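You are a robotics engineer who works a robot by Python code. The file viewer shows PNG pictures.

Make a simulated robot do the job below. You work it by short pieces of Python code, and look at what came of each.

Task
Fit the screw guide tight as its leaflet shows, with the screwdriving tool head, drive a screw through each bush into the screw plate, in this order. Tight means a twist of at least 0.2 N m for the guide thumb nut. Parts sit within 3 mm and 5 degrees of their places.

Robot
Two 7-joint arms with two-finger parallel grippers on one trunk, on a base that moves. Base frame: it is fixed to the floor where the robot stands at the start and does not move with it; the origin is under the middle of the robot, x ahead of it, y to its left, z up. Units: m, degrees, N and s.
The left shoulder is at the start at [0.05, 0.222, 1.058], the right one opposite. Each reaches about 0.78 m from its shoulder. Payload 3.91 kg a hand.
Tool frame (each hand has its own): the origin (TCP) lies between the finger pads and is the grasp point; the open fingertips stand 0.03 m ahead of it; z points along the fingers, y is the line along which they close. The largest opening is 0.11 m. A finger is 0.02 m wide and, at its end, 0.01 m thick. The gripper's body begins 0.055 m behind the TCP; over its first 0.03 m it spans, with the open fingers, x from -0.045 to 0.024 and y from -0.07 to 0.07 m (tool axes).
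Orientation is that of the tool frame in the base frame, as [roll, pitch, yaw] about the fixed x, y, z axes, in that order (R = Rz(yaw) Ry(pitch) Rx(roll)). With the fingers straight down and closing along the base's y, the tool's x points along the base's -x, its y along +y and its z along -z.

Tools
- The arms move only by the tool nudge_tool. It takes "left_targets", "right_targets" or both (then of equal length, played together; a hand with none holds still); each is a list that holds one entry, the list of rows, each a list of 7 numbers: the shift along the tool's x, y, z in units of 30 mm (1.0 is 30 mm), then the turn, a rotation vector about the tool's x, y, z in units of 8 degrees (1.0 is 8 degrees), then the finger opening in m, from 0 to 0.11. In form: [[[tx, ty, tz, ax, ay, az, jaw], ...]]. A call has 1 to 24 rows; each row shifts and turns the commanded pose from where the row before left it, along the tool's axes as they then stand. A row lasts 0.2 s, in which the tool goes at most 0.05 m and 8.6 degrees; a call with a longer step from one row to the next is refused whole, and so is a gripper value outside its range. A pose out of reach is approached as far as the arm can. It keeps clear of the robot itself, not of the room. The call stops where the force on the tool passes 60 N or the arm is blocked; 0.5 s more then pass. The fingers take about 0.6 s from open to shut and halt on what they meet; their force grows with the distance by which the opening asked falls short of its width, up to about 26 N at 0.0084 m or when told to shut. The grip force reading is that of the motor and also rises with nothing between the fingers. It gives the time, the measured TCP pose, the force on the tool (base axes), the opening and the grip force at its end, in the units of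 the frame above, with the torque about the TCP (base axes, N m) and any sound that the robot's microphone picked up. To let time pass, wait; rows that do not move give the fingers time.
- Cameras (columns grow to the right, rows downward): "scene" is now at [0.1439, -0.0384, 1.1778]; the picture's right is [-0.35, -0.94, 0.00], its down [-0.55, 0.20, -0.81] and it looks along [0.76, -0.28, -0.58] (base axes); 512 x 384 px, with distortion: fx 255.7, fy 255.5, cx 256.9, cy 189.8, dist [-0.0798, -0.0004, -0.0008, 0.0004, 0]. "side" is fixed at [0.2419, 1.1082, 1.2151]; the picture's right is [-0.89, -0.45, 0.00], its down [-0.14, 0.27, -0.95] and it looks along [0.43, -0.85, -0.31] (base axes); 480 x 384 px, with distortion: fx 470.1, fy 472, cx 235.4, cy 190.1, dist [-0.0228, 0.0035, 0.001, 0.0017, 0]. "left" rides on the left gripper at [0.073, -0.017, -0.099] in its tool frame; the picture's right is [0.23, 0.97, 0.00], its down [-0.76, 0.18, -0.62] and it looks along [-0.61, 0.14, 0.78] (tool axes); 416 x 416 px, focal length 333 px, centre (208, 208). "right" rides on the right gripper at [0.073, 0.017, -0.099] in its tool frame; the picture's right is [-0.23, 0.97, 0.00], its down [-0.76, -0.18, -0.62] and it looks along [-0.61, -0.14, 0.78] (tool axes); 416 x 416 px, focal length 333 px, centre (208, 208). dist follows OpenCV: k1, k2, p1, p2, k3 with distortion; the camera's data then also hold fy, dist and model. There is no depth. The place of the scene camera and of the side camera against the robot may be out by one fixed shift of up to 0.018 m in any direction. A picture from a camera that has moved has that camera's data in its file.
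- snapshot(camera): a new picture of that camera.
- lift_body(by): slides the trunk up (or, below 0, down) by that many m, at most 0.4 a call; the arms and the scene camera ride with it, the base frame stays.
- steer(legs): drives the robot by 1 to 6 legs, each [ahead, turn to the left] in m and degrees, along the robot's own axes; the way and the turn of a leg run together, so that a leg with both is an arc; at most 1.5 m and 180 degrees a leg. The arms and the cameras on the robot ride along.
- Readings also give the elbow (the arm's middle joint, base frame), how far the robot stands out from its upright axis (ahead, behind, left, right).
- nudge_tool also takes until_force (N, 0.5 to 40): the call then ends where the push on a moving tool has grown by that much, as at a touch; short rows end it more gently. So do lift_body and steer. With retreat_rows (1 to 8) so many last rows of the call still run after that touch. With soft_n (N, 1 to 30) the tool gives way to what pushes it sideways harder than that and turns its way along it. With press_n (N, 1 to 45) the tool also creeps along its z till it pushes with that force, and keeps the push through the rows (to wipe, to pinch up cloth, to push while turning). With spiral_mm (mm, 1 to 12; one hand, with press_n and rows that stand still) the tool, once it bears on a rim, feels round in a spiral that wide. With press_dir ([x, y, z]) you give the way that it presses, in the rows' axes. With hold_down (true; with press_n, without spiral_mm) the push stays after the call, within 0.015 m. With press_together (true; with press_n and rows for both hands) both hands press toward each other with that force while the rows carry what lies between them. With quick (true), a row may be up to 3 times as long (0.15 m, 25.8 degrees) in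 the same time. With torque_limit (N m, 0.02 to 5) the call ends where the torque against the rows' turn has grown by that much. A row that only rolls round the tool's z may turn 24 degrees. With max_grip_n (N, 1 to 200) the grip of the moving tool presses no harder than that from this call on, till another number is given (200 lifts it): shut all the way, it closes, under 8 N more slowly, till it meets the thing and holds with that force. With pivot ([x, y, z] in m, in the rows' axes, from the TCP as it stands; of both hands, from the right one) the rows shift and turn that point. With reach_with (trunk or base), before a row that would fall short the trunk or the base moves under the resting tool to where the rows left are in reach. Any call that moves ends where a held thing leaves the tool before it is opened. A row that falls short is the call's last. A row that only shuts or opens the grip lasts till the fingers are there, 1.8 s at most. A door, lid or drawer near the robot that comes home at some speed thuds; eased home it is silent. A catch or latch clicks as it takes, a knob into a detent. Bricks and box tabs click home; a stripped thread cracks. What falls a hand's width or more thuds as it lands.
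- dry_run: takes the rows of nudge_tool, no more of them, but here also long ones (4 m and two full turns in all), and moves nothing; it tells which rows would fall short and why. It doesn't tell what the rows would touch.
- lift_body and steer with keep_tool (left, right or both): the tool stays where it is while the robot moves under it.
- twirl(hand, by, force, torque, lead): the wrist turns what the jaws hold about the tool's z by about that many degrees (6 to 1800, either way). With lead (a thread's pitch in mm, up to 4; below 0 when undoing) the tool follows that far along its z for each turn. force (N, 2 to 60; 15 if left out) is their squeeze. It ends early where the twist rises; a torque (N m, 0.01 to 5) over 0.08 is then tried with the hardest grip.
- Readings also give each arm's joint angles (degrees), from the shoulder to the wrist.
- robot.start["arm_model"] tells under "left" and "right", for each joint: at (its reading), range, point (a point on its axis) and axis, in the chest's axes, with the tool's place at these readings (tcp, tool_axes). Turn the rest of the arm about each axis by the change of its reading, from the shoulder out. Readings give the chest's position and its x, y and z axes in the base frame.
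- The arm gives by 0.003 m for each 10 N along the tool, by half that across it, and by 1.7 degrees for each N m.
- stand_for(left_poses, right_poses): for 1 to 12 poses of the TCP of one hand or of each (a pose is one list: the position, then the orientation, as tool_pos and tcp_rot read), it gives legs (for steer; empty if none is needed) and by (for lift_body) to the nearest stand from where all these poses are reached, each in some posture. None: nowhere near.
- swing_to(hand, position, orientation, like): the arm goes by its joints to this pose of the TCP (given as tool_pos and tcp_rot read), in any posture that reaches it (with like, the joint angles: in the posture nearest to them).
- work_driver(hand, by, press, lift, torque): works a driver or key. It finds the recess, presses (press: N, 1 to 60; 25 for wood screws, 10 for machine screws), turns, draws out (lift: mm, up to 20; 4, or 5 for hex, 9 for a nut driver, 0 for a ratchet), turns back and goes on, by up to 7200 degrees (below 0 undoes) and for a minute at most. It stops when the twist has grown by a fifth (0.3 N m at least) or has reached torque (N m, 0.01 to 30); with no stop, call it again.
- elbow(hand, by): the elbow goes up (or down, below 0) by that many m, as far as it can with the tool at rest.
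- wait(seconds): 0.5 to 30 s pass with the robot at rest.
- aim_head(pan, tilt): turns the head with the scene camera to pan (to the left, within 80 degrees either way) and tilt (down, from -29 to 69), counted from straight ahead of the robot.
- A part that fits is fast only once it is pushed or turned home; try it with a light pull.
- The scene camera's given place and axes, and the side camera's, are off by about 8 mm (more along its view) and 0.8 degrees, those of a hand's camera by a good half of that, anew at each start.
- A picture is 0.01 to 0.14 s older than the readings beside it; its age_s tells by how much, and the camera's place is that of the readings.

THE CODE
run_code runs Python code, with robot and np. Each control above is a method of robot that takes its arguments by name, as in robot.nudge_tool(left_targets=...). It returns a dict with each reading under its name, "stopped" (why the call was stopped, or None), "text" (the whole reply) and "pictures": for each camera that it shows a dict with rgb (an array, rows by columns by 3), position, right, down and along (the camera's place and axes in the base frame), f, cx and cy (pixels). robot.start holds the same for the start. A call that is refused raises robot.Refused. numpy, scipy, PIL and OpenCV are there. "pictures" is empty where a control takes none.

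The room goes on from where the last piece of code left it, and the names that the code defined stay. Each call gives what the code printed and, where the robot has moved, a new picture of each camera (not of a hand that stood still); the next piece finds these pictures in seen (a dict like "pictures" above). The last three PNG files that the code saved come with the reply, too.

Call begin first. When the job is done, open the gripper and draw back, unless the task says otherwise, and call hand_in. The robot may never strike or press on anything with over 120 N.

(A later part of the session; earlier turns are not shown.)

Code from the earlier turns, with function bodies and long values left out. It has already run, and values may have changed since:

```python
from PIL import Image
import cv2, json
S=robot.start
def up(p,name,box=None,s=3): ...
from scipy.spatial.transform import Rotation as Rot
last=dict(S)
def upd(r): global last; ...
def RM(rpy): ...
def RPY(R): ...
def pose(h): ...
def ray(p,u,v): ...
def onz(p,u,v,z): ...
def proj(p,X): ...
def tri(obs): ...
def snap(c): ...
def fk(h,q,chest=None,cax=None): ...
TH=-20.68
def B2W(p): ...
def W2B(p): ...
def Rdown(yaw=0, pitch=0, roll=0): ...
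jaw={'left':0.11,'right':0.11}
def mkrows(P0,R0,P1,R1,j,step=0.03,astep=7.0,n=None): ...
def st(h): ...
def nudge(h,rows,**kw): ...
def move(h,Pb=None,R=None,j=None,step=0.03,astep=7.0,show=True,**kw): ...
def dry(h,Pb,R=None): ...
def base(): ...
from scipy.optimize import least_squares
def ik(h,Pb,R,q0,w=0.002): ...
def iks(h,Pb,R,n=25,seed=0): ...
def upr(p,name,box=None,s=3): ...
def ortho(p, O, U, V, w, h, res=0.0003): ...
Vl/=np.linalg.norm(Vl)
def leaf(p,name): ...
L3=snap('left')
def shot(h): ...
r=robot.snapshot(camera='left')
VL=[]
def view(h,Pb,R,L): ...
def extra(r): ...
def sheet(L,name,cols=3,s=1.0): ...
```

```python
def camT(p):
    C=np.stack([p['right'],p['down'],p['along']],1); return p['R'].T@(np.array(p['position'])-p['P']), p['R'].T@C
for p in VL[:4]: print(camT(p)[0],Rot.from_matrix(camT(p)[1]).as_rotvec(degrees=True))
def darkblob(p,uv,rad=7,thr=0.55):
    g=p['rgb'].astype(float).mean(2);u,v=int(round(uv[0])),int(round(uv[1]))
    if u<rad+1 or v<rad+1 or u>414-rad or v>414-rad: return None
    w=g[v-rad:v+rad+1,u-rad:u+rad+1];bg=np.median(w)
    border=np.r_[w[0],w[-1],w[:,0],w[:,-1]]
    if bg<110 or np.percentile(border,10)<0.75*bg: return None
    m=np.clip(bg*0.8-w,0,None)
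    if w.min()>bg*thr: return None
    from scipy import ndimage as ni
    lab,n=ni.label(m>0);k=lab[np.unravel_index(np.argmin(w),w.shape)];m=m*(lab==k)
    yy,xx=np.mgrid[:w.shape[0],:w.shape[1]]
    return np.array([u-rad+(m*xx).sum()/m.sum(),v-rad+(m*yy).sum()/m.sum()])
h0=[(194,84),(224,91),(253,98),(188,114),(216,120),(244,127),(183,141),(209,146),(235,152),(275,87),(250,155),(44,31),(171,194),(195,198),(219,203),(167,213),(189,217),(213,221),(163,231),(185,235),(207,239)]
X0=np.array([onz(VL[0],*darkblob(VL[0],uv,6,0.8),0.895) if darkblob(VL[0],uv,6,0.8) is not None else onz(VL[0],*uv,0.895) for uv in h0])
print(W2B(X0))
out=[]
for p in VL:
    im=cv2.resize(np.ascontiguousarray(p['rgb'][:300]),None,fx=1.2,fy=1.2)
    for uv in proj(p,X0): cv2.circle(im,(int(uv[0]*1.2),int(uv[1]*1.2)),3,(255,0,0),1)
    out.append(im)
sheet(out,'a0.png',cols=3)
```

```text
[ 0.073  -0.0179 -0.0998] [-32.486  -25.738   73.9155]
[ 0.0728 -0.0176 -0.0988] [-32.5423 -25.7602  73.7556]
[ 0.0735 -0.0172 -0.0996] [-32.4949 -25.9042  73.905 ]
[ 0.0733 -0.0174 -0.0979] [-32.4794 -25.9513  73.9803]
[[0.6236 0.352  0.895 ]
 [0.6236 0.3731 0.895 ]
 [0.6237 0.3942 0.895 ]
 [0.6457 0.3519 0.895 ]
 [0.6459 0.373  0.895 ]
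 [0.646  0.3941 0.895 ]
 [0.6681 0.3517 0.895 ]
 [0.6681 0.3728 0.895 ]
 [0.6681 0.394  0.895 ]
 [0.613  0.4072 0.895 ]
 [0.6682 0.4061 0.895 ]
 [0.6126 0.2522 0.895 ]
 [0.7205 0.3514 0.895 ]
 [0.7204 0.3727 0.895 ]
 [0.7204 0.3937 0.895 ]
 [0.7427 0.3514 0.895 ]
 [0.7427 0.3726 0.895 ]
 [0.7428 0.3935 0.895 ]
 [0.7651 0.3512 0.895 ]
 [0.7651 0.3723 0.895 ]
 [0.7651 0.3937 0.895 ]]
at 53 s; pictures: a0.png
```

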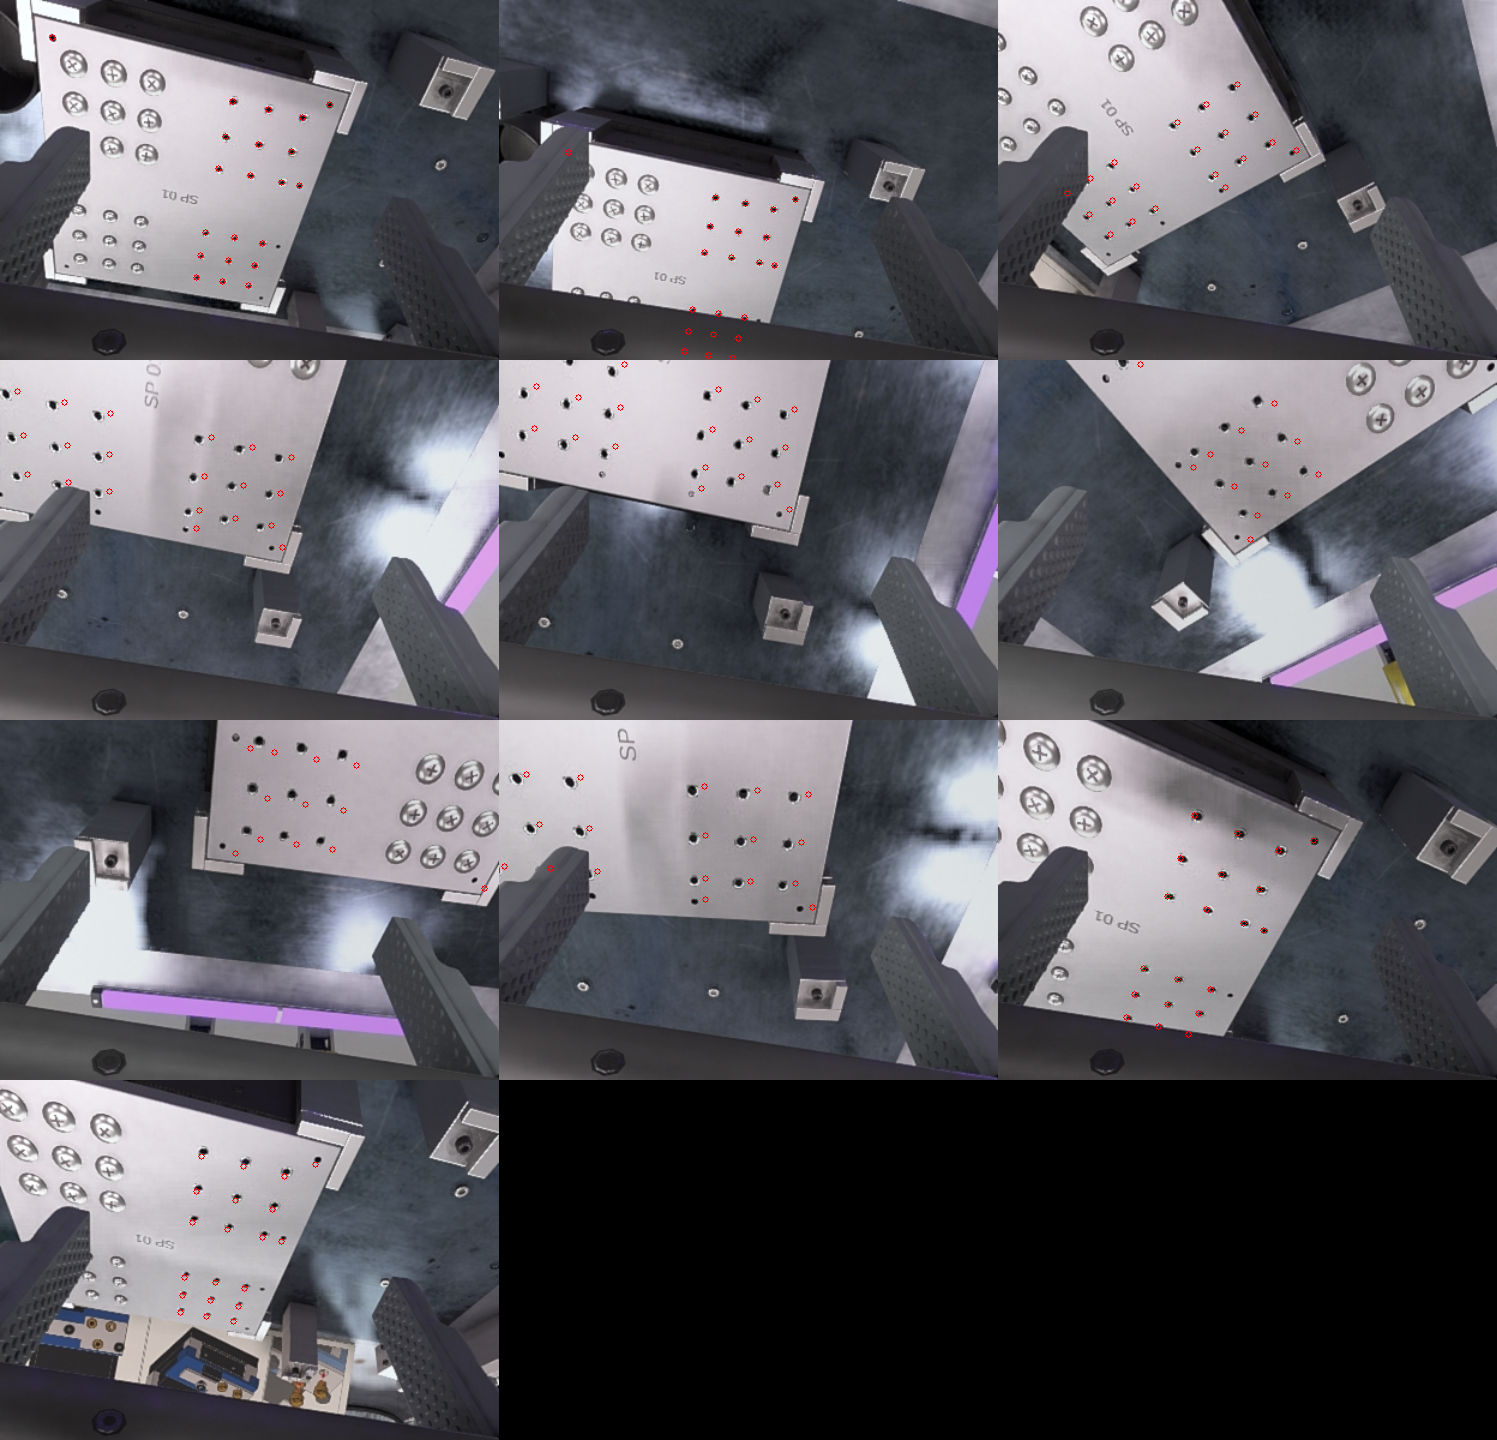

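```python
def corr(p,c):
    q=dict(p);C=np.stack([p['right'],p['down'],p['along']],1)
    q['position']=np.array(p['position'])+C@c[:3];C2=C@Rot.from_rotvec(c[3:6]).as_matrix()
    q['right'],q['down'],q['along']=C2[:,0],C2[:,1],C2[:,2]
    if len(c)>6: q['f']=p['f']*(1+c[6])
    return q
def gather(V,X,c,shifts=None,rad=6):
    obs=[]
    for i,p in enumerate(V):
        uvs=proj(corr(p,c),X)
        if shifts is not None: uvs=uvs+np.array(shifts[i])
        for k,uv in enumerate(uvs):
            b=darkblob(p,uv,rad)
            if b is not None:
                b=darkblob(p,b,rad)
                if b is not None and np.linalg.norm(b-uv)<5: obs.append((i,k,b))
    return obs
def ba(V,X,obs,c0,fixX=False):
    n=len(c0)
    def f(x):
        c=x[:n];XX=X if fixX else x[n:].reshape(-1,3);Q=[corr(p,c) for p in V]
        UV=[proj(q,XX) for q in Q]
        r=np.concatenate([UV[i][k]-b for i,k,b in obs])
        return r if fixX else np.r_[r,(XX-X).ravel()*1.0]
    s=least_squares(f,np.r_[c0] if fixX else np.r_[c0,X.ravel()],loss='soft_l1',x_scale=0.001)
    r=s.fun[:2*len(obs)].reshape(-1,2)
    for i in range(len(V)):
        ri=r[[j for j,o in enumerate(obs) if o[0]==i]]
        if len(ri): print(i,len(ri),ri.mean(0).round(2),ri.std(0).round(2))
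    print('c',s.x[:3]*1000,np.degrees(s.x[3:6]),s.x[6:n])
    return s.x[:n],(X if fixX else s.x[n:].reshape(-1,3))
sh=[(0,0),(0,0),(-4,2),(-10,1),(-9,5),(-13,-2),(-11,-8),(-10,3),(1,0),(1,-3)]
obs=gather(VL,X0,np.zeros(6),sh)
cL,X1=ba(VL,X0,obs,np.zeros(6))
obs=gather(VL,X1,cL)
cL,X1=ba(VL,X1,obs,cL)
print(W2B(X1))
c7,X7=ba(VL,X1,obs,np.r_[cL,0]);print(W2B(X7)[:3])
```

```text
0 21 [-0.04 -0.24] [0.13 0.1 ]
1 11 [-0.26 -0.04] [0.08 0.07]
2 18 [ 0.12 -0.04] [0.14 0.13]
3 18 [0.43 0.17] [0.22 0.17]
4 18 [-0.44  0.23] [0.23 0.18]
5 11 [ 0.31 -0.5 ] [0.15 0.18]
6 9 [-0.39 -0.54] [0.09 0.14]
7 14 [0.52 0.13] [0.49 0.27]
8 17 [-0.75 -0.12] [0.2  0.07]
9 20 [0.33 0.49] [0.1  0.17]
c [0.8572 1.9444 1.2554] [ 0.214   0.7112 -0.0835] []
0 21 [-0.06 -0.21] [0.14 0.1 ]
1 11 [-0.27 -0.06] [0.07 0.07]
2 18 [ 0.14 -0.05] [0.14 0.13]
3 18 [0.43 0.15] [0.21 0.18]
4 18 [-0.41  0.25] [0.24 0.19]
5 11 [ 0.32 -0.49] [0.09 0.13]
6 12 [-0.34 -0.47] [0.12 0.2 ]
7 15 [0.52 0.14] [0.48 0.27]
8 17 [-0.81 -0.12] [0.21 0.08]
9 20 [0.34 0.51] [0.09 0.17]
c [1.0869 1.9479 1.1399] [ 0.2122  0.6697 -0.1313] []
[[0.6257 0.3559 0.8895]
 [0.6256 0.3776 0.8895]
 [0.6254 0.3991 0.8895]
 [0.6484 0.356  0.8896]
 [0.6483 0.3777 0.8896]
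 [0.6483 0.3993 0.8894]
 [0.671  0.3561 0.8897]
 [0.6709 0.3776 0.8897]
 [0.6708 0.3994 0.8897]
 [0.6144 0.4122 0.8899]
 [0.6705 0.4114 0.8903]
 [0.6153 0.2543 0.8904]
 [0.7244 0.3564 0.8896]
 [0.7243 0.3781 0.8894]
 [0.7243 0.3997 0.8892]
 [0.7471 0.3567 0.8893]
 [0.747  0.3782 0.8895]
 [0.747  0.3997 0.8893]
 [0.7716 0.3563 0.8876]
 [0.7697 0.3781 0.8894]
 [0.7697 0.3999 0.8894]]
0 21 [-0.02 -0.2 ] [0.13 0.14]
1 11 [-0.23  0.01] [0.11 0.08]
2 18 [ 0.06 -0.1 ] [0.1  0.11]
3 18 [0.42 0.11] [0.21 0.19]
4 18 [-0.41  0.23] [0.23 0.19]
5 11 [ 0.31 -0.51] [0.09 0.11]
6 12 [-0.36 -0.45] [0.14 0.21]
7 15 [0.55 0.19] [0.37 0.23]
8 17 [-0.84 -0.11] [0.19 0.08]
9 20 [0.33 0.5 ] [0.1  0.16]
c [ 1.2064  2.3566 -0.9115] [ 0.3031  0.6342 -0.1282] [0.0096]
[[0.6257 0.3559 0.8896]
 [0.6256 0.3776 0.8895]
 [0.6254 0.3991 0.8896]]
at 53 s; pictures: none, as the robot has not moved
```

```python
XP=X1.copy()
CAL={'left':cL,'right':np.zeros(6)}
def cc(p): return corr(p,CAL[p['h']])
VT=[]
view('left',[0.55,0.55,1.08],Rdown(45,0),VT)
view('left',[0.55,0.68,1.08],Rdown(75,0),VT)
up(VT[-1],'a0.png',box=(0,0,416,300),s=3)
up(VT[0],'a1.png',box=(0,0,416,300),s=3)
```

```text
left B [0.5499 0.5503 1.0804] z [ 0.004 -0.001 -1.   ] x [-0.705 -0.709 -0.002] F [ 0.5 -0.7 -0.6] M [ 0.04 -0.01 -0.01] w 0.1098 gf 0.0 elb [0.315 0.713 1.22 ] q [98.5, 43.4, -87.7, 81.9, -85.0, 98.6, -95.8] stop None
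left B [0.5493 0.6798 1.0794] z [-0.006 -0.004 -1.   ] x [-0.259 -0.966  0.005] F [ 0.7 -0.8 -0.4] M [ 0.    0.   -0.02] w 0.1098 gf 0.0 elb [0.276 0.754 1.219] q [100.1, 54.2, -89.9, 72.5, -86.4, 99.8, -86.3] stop None
at 58 s; pictures: scene, left, side, a0.png, a1.png
```

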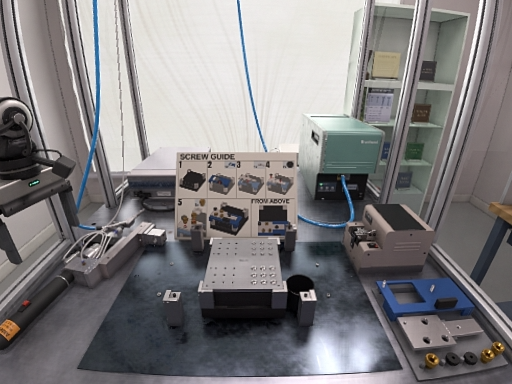

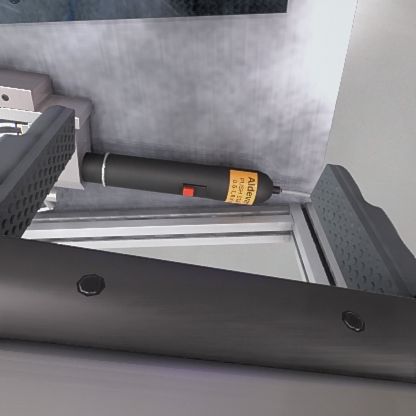

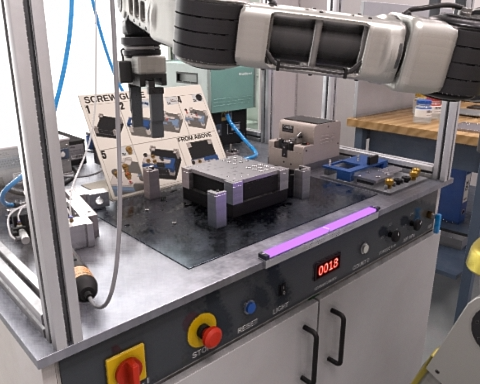

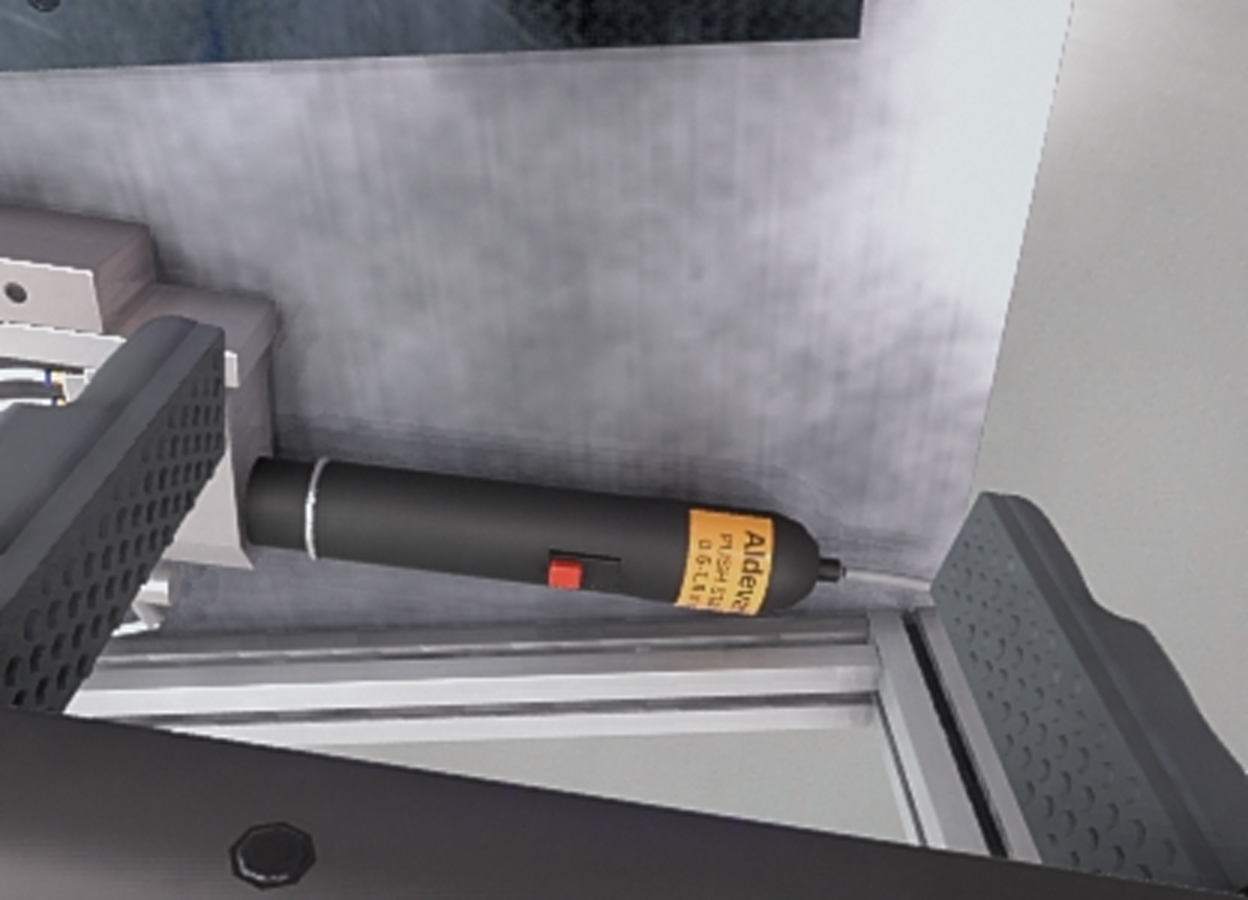

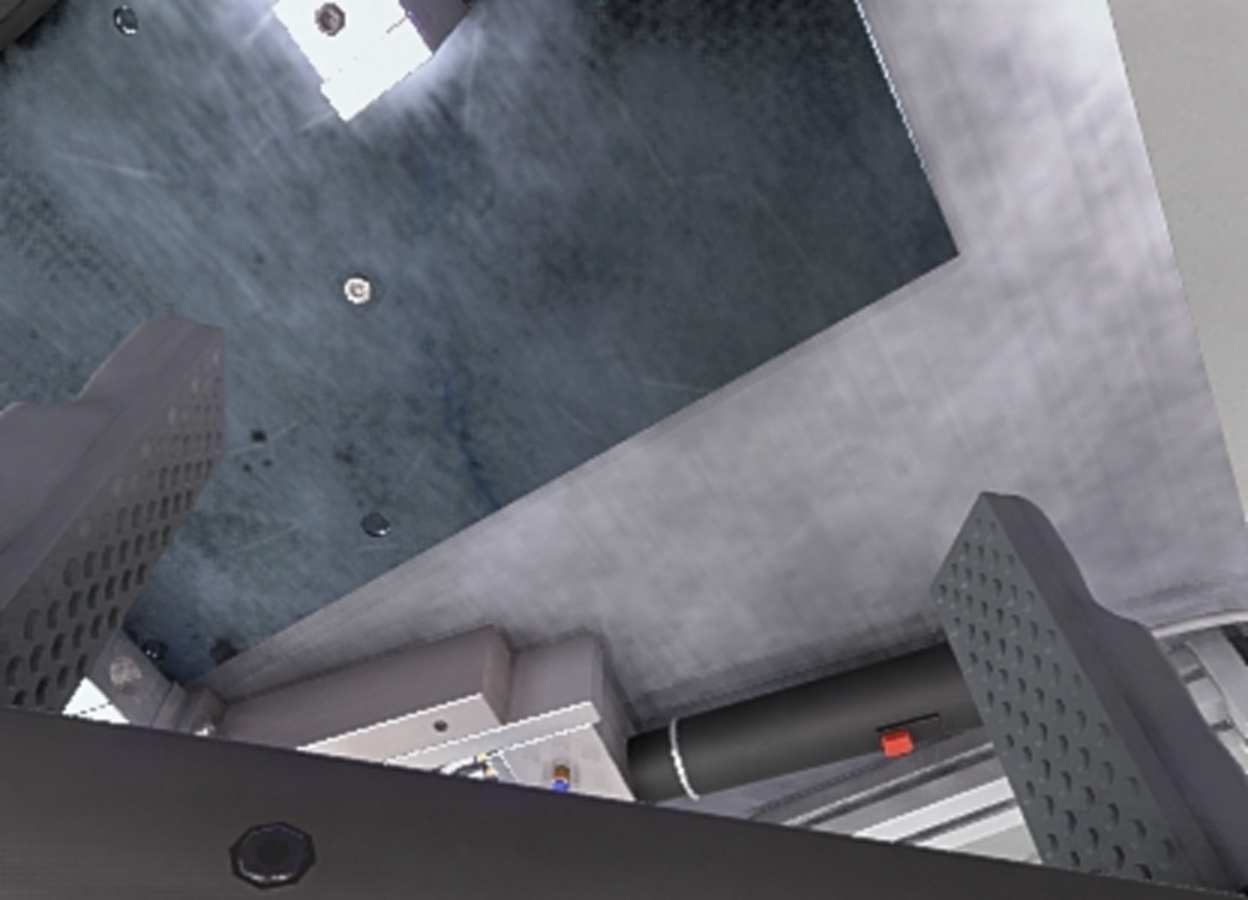

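```python
view('left',[0.66,0.68,1.07],Rdown(45,12),VT)
view('left',[0.72,0.70,1.04],Rdown(30,25),VT)
up(VT[-2],'a0.png',box=(0,0,416,300),s=3)
up(VT[-1],'a1.png',box=(0,0,416,300),s=3)
```

```text
left B [0.6607 0.6797 1.0704] z [ 0.148  0.148 -0.978] x [-0.69  -0.692 -0.21 ] F [-0.3 -0.1  0.2] M [-0.01 -0.    0.01] w 0.1098 gf 0.0 elb [0.346 0.667 1.222] q [98.0, 32.9, -92.3, 40.0, -96.8, 89.0, -128.1] stop None
left B [0.7205 0.7009 1.0399] z [ 0.375  0.212 -0.903] x [-0.784 -0.447 -0.431] F [-0.1  0.4 -0.1] M [ 0.01 -0.01 -0.02] w 0.1098 gf 0.1 elb [0.362 0.64  1.201] q [93.1, 27.1, -92.6, 27.2, -100.8, 70.0, -148.1] stop None
at 61 s; pictures: scene, left, side, a0.png, a1.png
```

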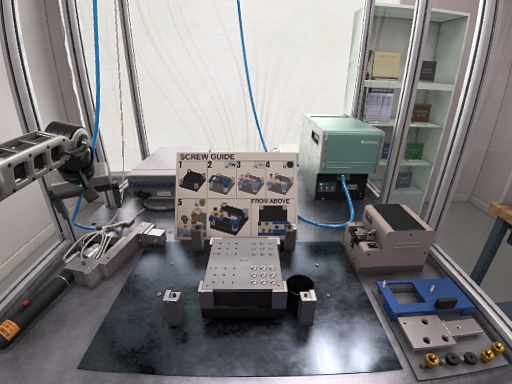

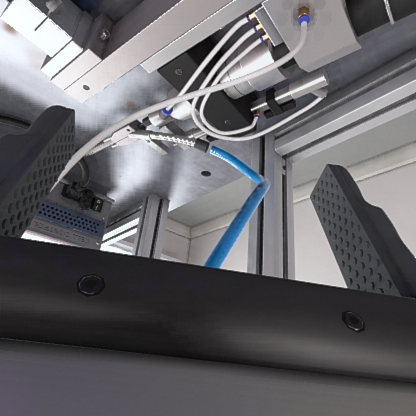

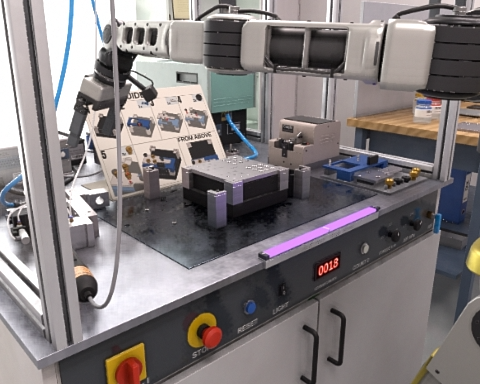

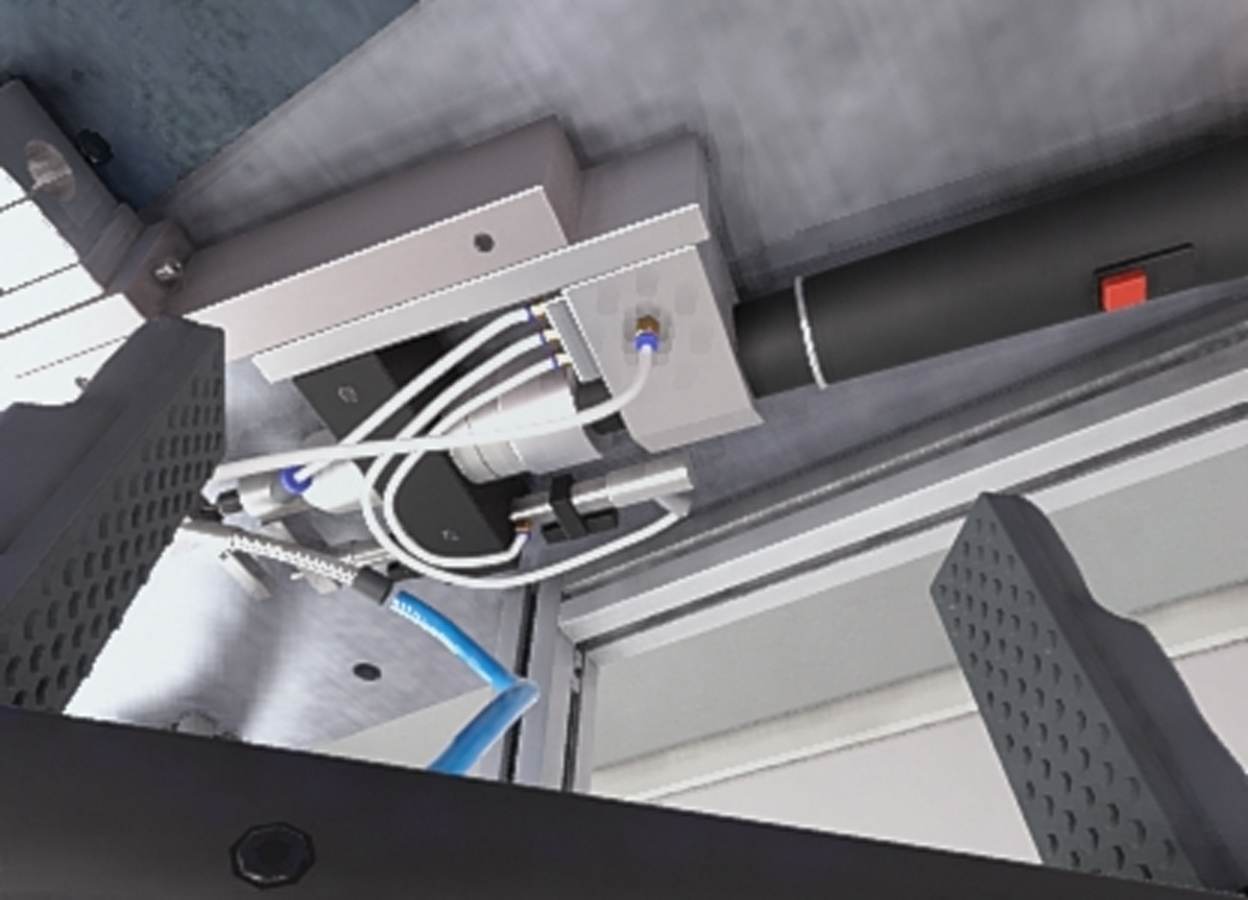

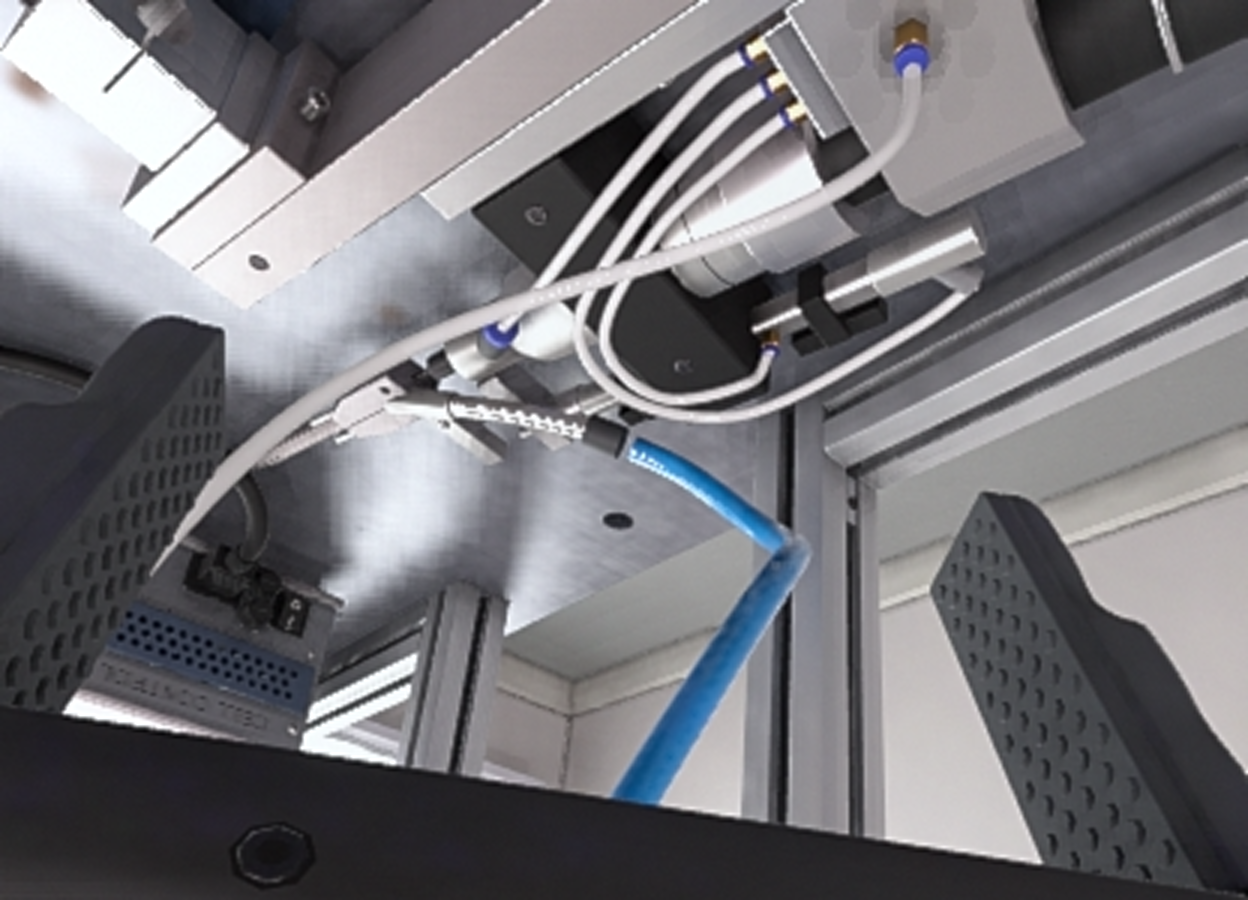

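```python
move('left',[0.50,0.62,1.10],Rdown(45,0))
VR=[]
view('right',[0.50,0.15,1.12],Rdown(0,0),VR)
view('right',[0.60,0.32,1.04],Rdown(0,0),VR)
sheet(VR,'a0.png',cols=2)
```

```text
left B [0.4995 0.6186 1.1022] z [-0.  0. -1.] x [-0.701 -0.713  0.   ] F [ 0.2  0.5 -0.2] M [-0.06 -0.02  0.02] w 0.1098 gf 0.1 elb [0.26  0.765 1.236] q [105.4, 57.7, -91.7, 92.1, -81.3, 101.1, -99.4] stop None
right B [0.4999 0.1482 1.1186] z [-0.002  0.    -1.   ] x [-1.     0.004  0.002] F [ 0.1 -0.1  0.1] M [ 0.01 -0.02  0.02] w 0.1099 gf 0.0 elb [ 0.312 -0.069  1.319] q [-58.2, 146.8, 68.1, 91.9, 116.2, -86.5, 52.8] stop None
skip [0.6, 0.32, 1.04] right hand would fall short: row 1, 2, 3, 4, 5, 6, 7, 8, 9, 10, 11, 12 (row 1: joint 1, 2 at its end (1 is at the shoulder); short by 0.006 m and 0.0 degrees; another posture of the arm reaches the last pose; with reach_with the robot looks for a place from which the rows are in reach)
at 66 s; pictures: scene, right, left, side, a0.png
```

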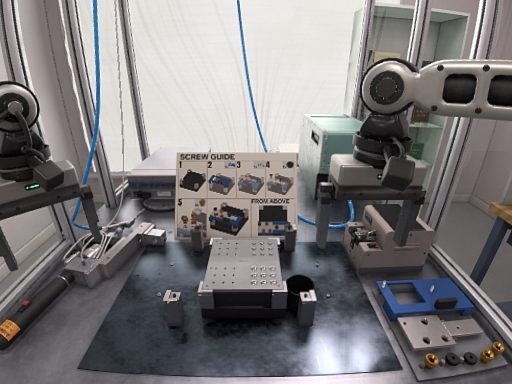

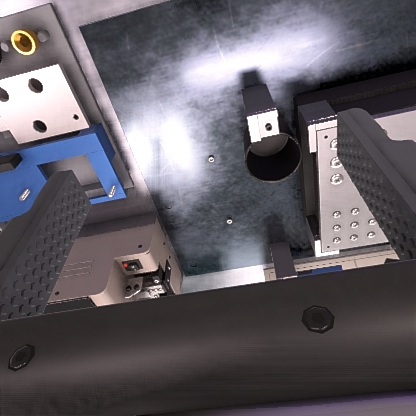

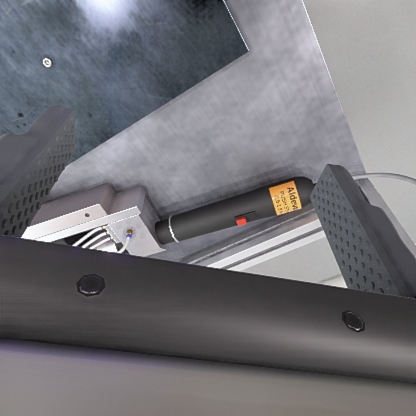

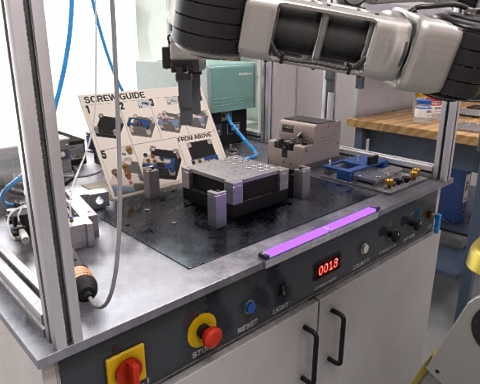

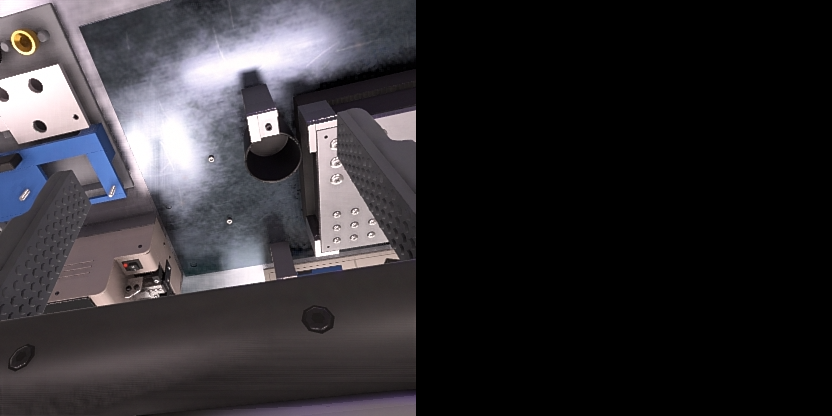

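```python
move('right',[0.33,0.02,1.10],Rdown(0,0))
o=iks('right',[0.33,0.02,1.10],Rdown(0,0),n=40)
```

```text
right B [0.33   0.0213 1.1002] z [ 0.007 -0.003 -1.   ] x [-1.    -0.007 -0.007] F [-0.2 -0.2 -0.1] M [-0.04 -0.01  0.03] w 0.1099 gf 0.1 elb [ 0.152 -0.201  1.258] q [-36.8, 105.0, 57.4, 133.4, 111.8, -95.5, 55.2] stop None
11 [ -0. 134.   8. 133. 129. -66.  38.] elb [ 0.11 -0.13  1.4 ]
11 [-32. 106.  52. 133. 112. -94.  55.] elb [ 0.15 -0.2   1.26]
11 [ -1. 131.  10. 133. 127. -68.  40.] elb [ 0.11 -0.14  1.39]
11 [ -1. 130.  10. 133. 126. -69.  40.] elb [ 0.11 -0.14  1.38]
11 [-29. 106.  49. 133. 113. -93.  54.] elb [ 0.15 -0.2   1.27]
11 [-25. 107.  44. 133. 113. -92.  53.] elb [ 0.14 -0.2   1.27]
10 [ 104.   77.  -80.  133.  -71.  105. -122.] elb [ 0.17 -0.21  1.21]
8 [ -58.  103.   80.  133.  110. -101.   57.] elb [ 0.16 -0.21  1.23]
7 [  90.   76.  -65.  133.  -72.  108. -120.] elb [ 0.18 -0.21  1.2 ]
4 [  78.   75.  -52.  133.  -73.  111. -119.] elb [ 0.18 -0.2   1.18]
4 [  78.   75.  -52.  133.  107. -111.   61.] elb [ 0.18 -0.2   1.18]
1 [  71.   73.  -44.  133.  106. -114.   61.] elb [ 0.19 -0.2   1.17]
1 [  71.   73.  -44.  133.  -74.  114. -118.] elb [ 0.19 -0.2   1.17]
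1 [  1. 146.   1. 133. 138. -57.  28.] elb [ 0.1  -0.09  1.43]
1 [  71.   73.  -44.  133.  -74.  114. -118.] elb [ 0.19 -0.2   1.17]
1 [  1. 146.   1. 133. 138. -57.  28.] elb [ 0.1  -0.09  1.43]
1 [  71.   73.  -44.  133.  -74.  114. -118.] elb [ 0.19 -0.2   1.17]
1 [  71.   73.  -44.  133.  -74.  114. -118.] elb [ 0.19 -0.2   1.17]
1 [  71.   73.  -44.  133.  106. -114.   62.] elb [ 0.19 -0.2   1.17]
1 [  71.   73.  -44.  133.  106. -114.   62.] elb [ 0.19 -0.2   1.17]
at 68 s; pictures: scene, right, side
```

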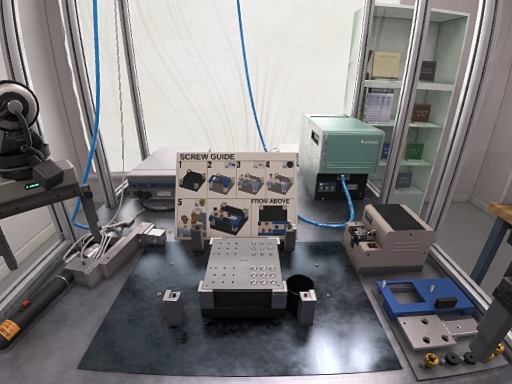

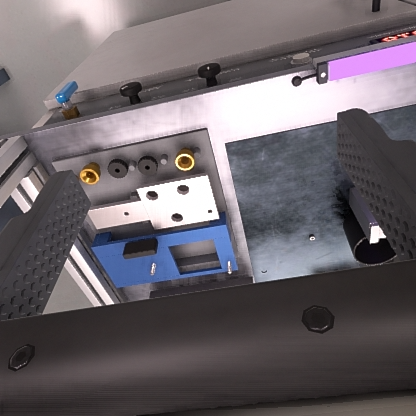

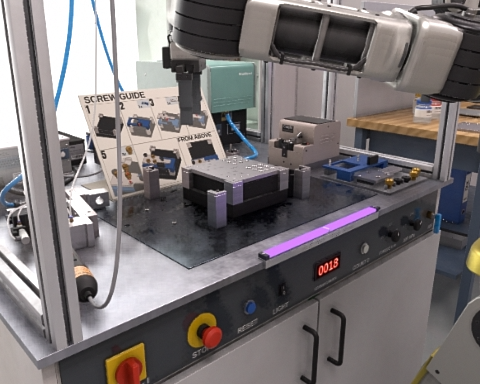

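```python
q0=np.array(last['right_joint angles'])
q1,e,pts=ik('right',[0.33,0.02,1.10],Rdown(0,0),[110,77,-86,133,109,-103,58]);print(q1,e)
for s in np.linspace(0,1,7):
    P,R,pts=fk('right',q0+(q1-q0)*s);print(W2B(P).round(3),'wr',W2B(pts[5]).round(3),'elb',W2B(pts[3]).round(3))
r=upd(robot.swing_to(hand='right',position=list(B2W([0.33,0.02,1.10])),orientation=list(RPY(Rdown())),like=[float(x) for x in q1]));extra(r);st('right')
```

```text
[ 109.6332   77.4294  -86.4113  133.1229  109.036  -103.4015   58.0034] 5.19615995709227e-09
[0.33  0.022 1.101] wr [0.329 0.022 1.291] elb [ 0.152 -0.203  1.256]
[ 0.322 -0.008  1.103] wr [ 0.319 -0.009  1.293] elb [ 0.118 -0.211  1.247]
[ 0.316 -0.019  1.098] wr [ 0.312 -0.03   1.288] elb [ 0.1   -0.216  1.224]
[ 0.315 -0.013  1.092] wr [ 0.312 -0.036  1.28 ] elb [ 0.102 -0.218  1.2  ]
[0.32  0.001 1.089] wr [ 0.319 -0.026  1.277] elb [ 0.121 -0.216  1.187]
[0.326 0.016 1.092] wr [ 0.326 -0.004  1.281] elb [ 0.147 -0.212  1.192]
[0.33 0.02 1.1 ] wr [0.33 0.02 1.29] elb [ 0.166 -0.206  1.217]
right B [0.3306 0.0206 1.101 ] z [-0.003 -0.003 -1.   ] x [-1.     0.     0.003] F [0.4 0.1 0.7] M [ 0.04 -0.03 -0.01] w 0.1099 gf 0.0 elb [ 0.17  -0.208  1.211] q [100.5, 77.1, -77.8, 133.4, 107.5, -104.6, 58.7] stop None
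at 74 s; pictures: scene, side
```

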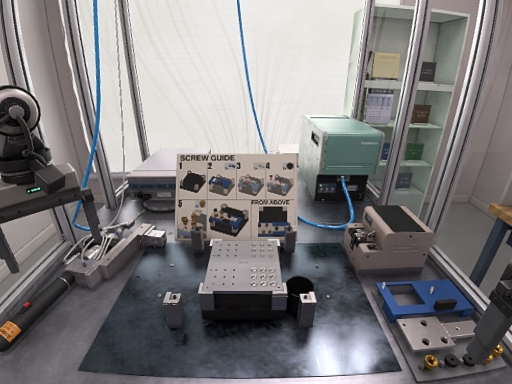

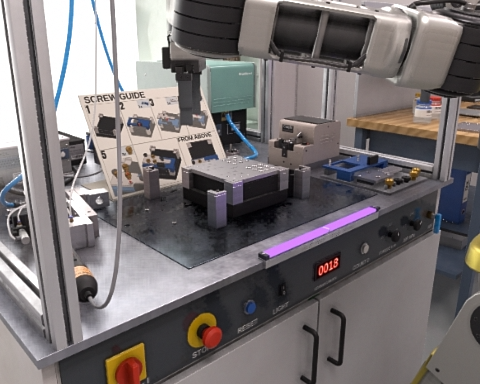

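```python
tmp=[]
view('right',[0.36,0.03,1.10],Rdown(125,0),tmp)
up(tmp[-1],'a0.png',box=(0,0,416,320),s=3)
```

```text
right B [0.3595 0.03   1.0989] z [ 0.002  0.003 -1.   ] x [ 0.573 -0.819 -0.002] F [ 0.2 -0.7 -0.4] M [-0.02  0.03  0.02] w 0.1099 gf 0.0 elb [ 0.2   -0.195  1.208] q [92.3, 71.2, -71.2, 128.0, 103.9, -105.7, -66.2] stop None
at 78 s; pictures: scene, right, side, a0.png
```

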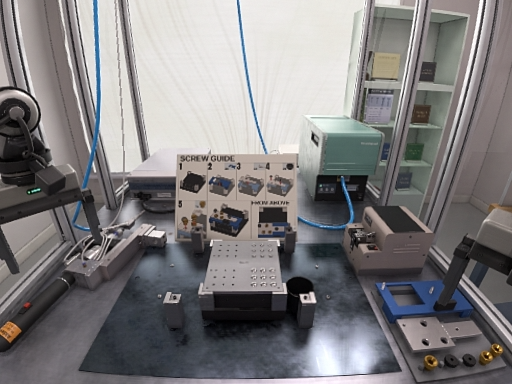

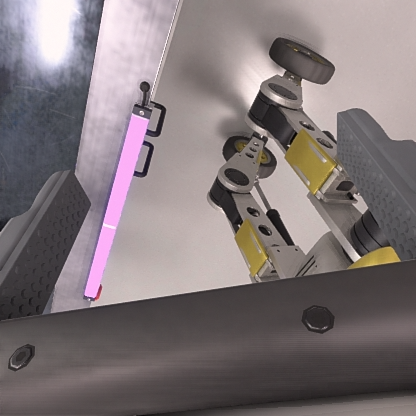

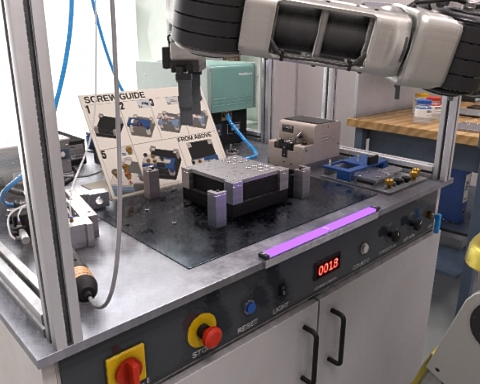

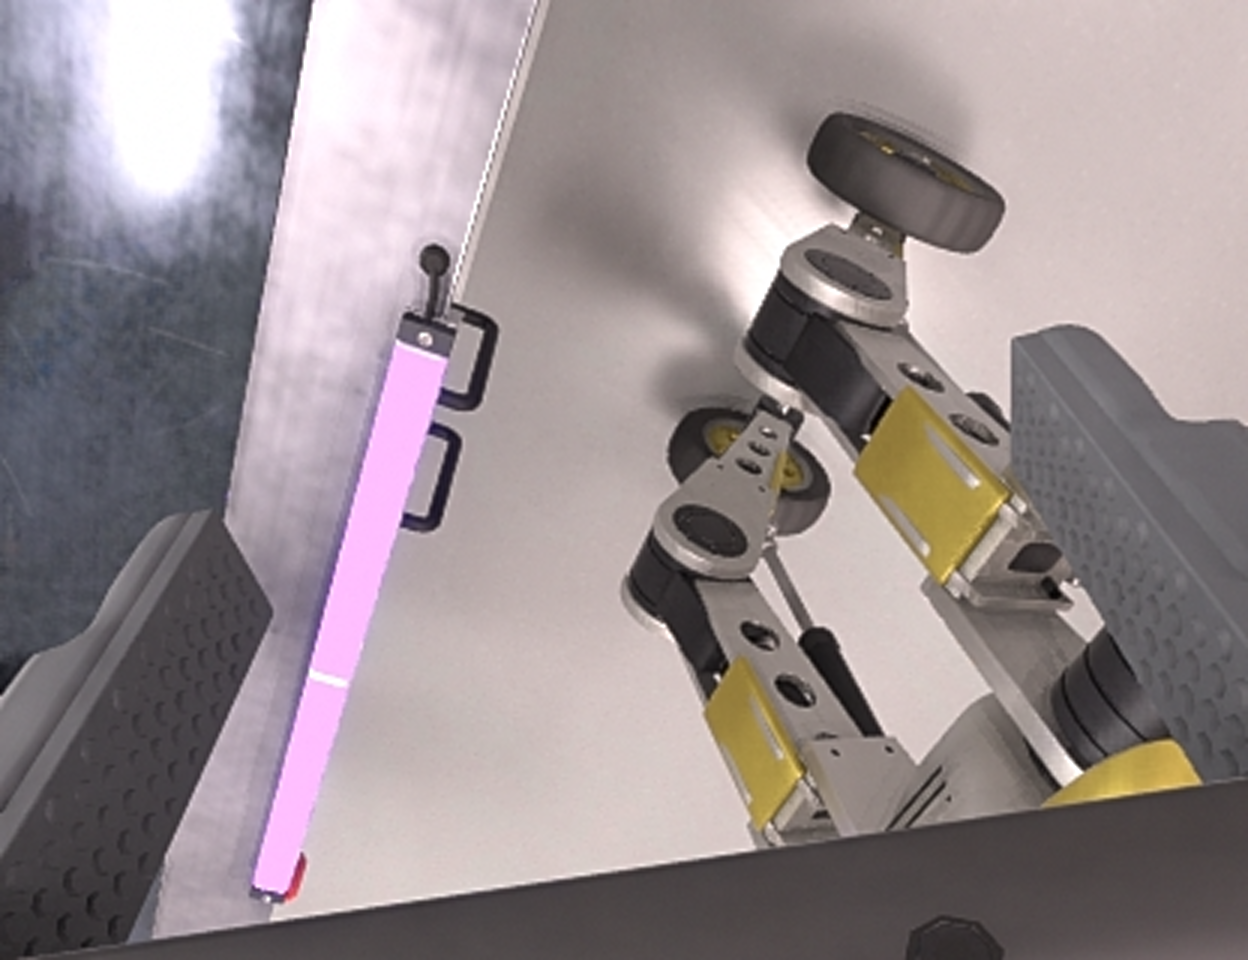

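```python
view('right',[0.36,0.13,1.10],Rdown(140,0),tmp)
up(tmp[-1],'a0.png',box=(0,0,416,320),s=3)
```

```text
right B [0.3607 0.1303 1.099 ] z [ 0.002 -0.004 -1.   ] x [ 0.765 -0.644  0.003] F [ 0.1  0.  -0.1] M [-0.    0.01 -0.02] w 0.1099 gf 0.0 elb [ 0.289 -0.139  1.218] q [95.6, 50.6, -73.6, 127.4, 105.6, -104.2, -60.7] stop None
at 80 s; pictures: scene, right, side, a0.png
```

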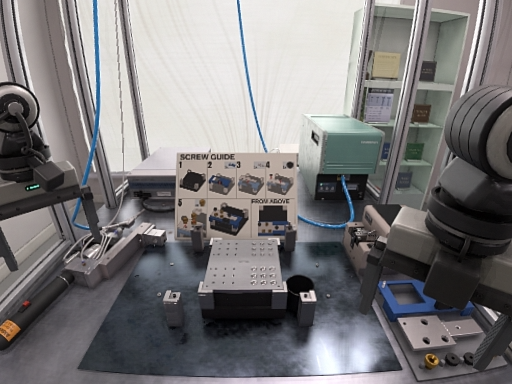

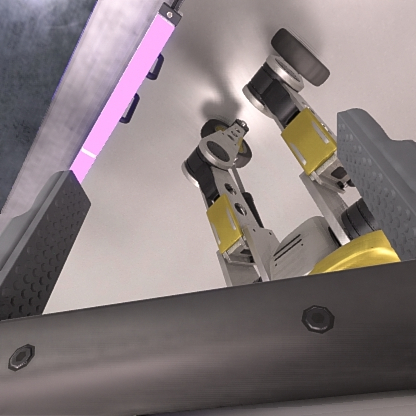

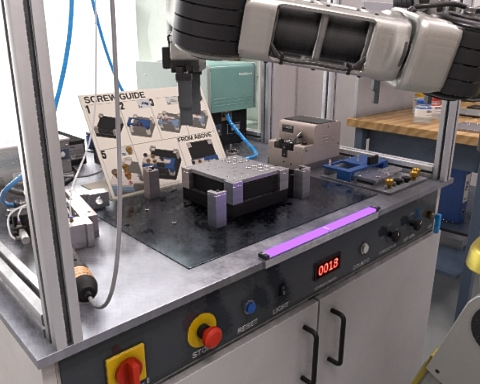

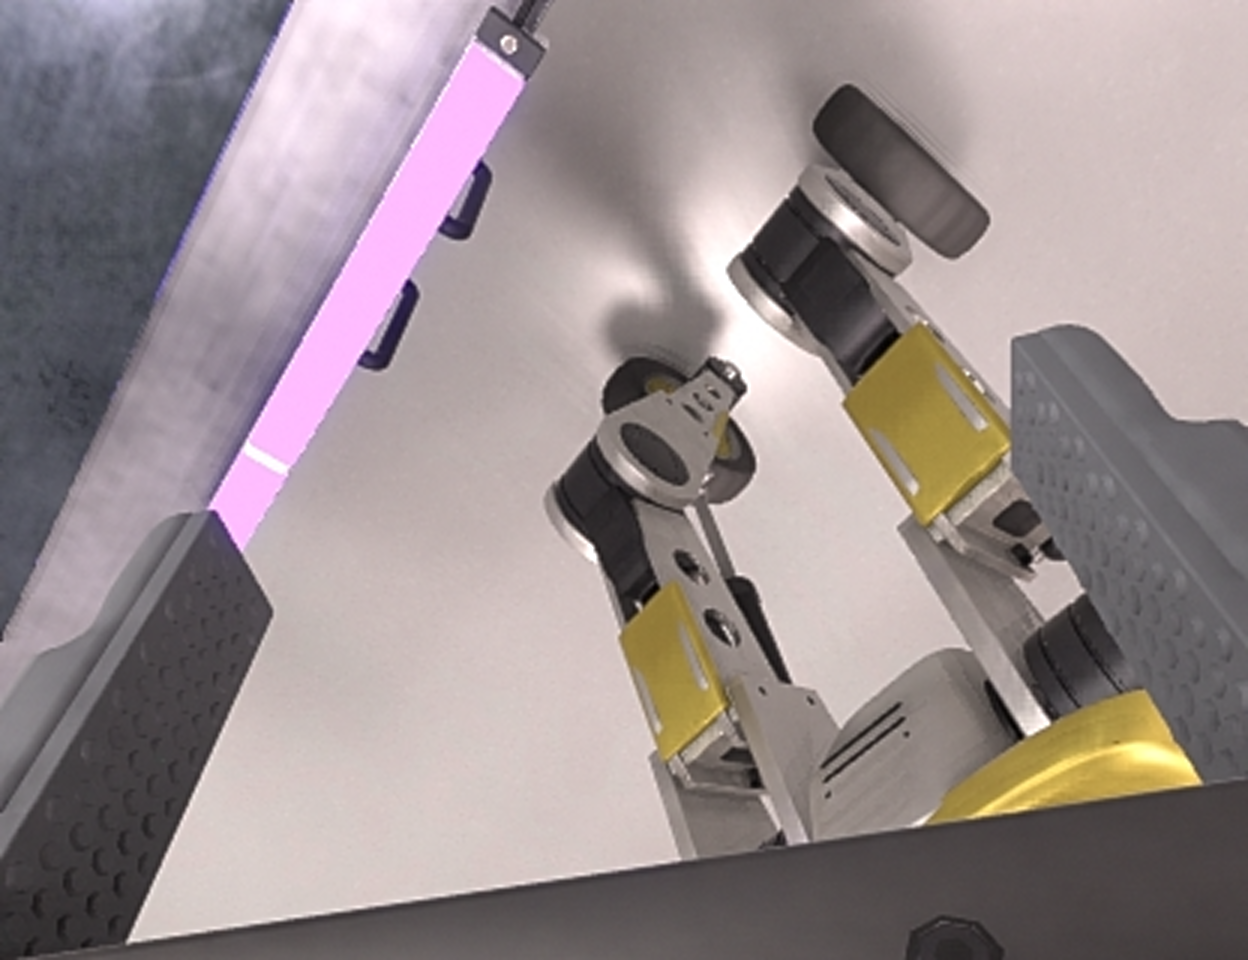

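```python
def triB(obs):
    X,e=tri(obs);return W2B(X).round(4),e
a,b=tmp
print('L knee',triB([(a,708/3,532/3),(b,652/3,453/3)]))
print('R knee',triB([(a,845/3,272/3),(b,862/3,205/3)]))
print('R wheel',triB([(a,905/3,180/3),(b,902/3,170/3)]))
print('handle',triB([(a,470/3,404/3),(b,463/3,232/3)]))
print('strip',triB([(a,425/3,339/3),(b,508/3,44/3)]))
print('R thigh',triB([(a,945/3,582/3),(b,928/3,523/3)]))
```

```text
L knee (array([0.1468, 0.3776, 0.4693]), [1.9, 1.9])
R knee (array([0.1502, 0.1345, 0.4732]), [1.9, 1.9])
R wheel (array([0.0162, 0.118 , 0.1073]), [0.3, 0.3])
handle (array([0.3727, 0.2784, 0.5844]), [1.2, 1.2])
strip (array([0.4043, 0.1384, 0.8127]), [0.1, 0.1])
R thigh (array([0.0862, 0.2119, 0.7231]), [0.3, 0.3])
at 80 s; pictures: none, as the robot has not moved
```

```python
move('right',[0.38,0.12,1.10],Rdown(0,0))
move('left',[0.38,0.48,1.10],Rdown(20,0))
r=upd(robot.steer(legs=[[0,60],[0.115,0],[0,-60]]));extra(r);base()
x,y,hd=last['robot x, y, heading']
r=upd(robot.steer(legs=[[0.155-W2B([x,y,0])[0],TH-hd]]));extra(r);base()
st('left');st('right')
r=upd(robot.aim_head(pan=-10,tilt=38))
```

```text
right B [0.3796 0.1203 1.1001] z [ 0.003  0.    -1.   ] x [-1.    -0.005 -0.003] F [1.6 0.5 0.3] M [-0.04  0.02  0.02] w 0.1099 gf 0.1 elb [ 0.274 -0.147  1.24 ] q [104.1, 52.8, -84.4, 124.0, 106.4, -98.8, 72.5] stop None
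left B [0.3798 0.4797 1.0995] z [ 0.008  0.005 -1.   ] x [-0.94  -0.34  -0.009] F [ 0.1  0.6 -0.3] M [ 0.03 -0.01 -0.02] w 0.1098 gf 0.1 elb [0.284 0.748 1.241] q [104.3, 52.1, -84.8, 124.1, -73.9, 98.7, -86.5] stop None
   > stops so far: 1
   > stopped in leg 3: the robot was blocked (base on something outside, ahead, 0.45 m up); the commanded pose is now the measured one
base B [0.0936 0.3981] heading 44.480000000000004 chest 1.1892 stands [0.389, 0.293, 0.506, 0.508]
   > stops so far: 2
   > stopped in leg 1: the robot was blocked (base on something outside, ahead, 0.45 m up); the commanded pose is now the measured one
base B [0.0937 0.3982] heading 44.379999999999995 chest 1.1892 stands [0.389, 0.293, 0.506, 0.508]
left B [0.2131 0.7681 1.0982] z [ 0.001  0.007 -1.   ] x [-0.429 -0.903 -0.007] F [ 0.5  1.  -0.5] M [-0.02  0.02  0.02] w 0.1098 gf 0.0 elb [-0.048  0.889  1.236] q [104.2, 52.2, -84.8, 124.0, -73.8, 98.7, -86.6] stop stopped in leg 1: the robot was blocked (base on something outside, ahead, 0.45 m up); the commanded pose is now the measured one
right B [0.4643 0.5096 1.1   ] z [ 0.001  0.004 -1.   ] x [-0.706 -0.708 -0.003] F [-0.2  0.3  0.5] M [-0.02  0.   -0.02] w 0.1099 gf 0.1 elb [0.576 0.25  1.239] q [104.1, 52.9, -84.4, 124.0, 106.5, -98.9, 72.3] stop stopped in leg 1: the robot was blocked (base on something outside, ahead, 0.45 m up); the commanded pose is now the measured one
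at 102 s; pictures: scene, right, left, side
```

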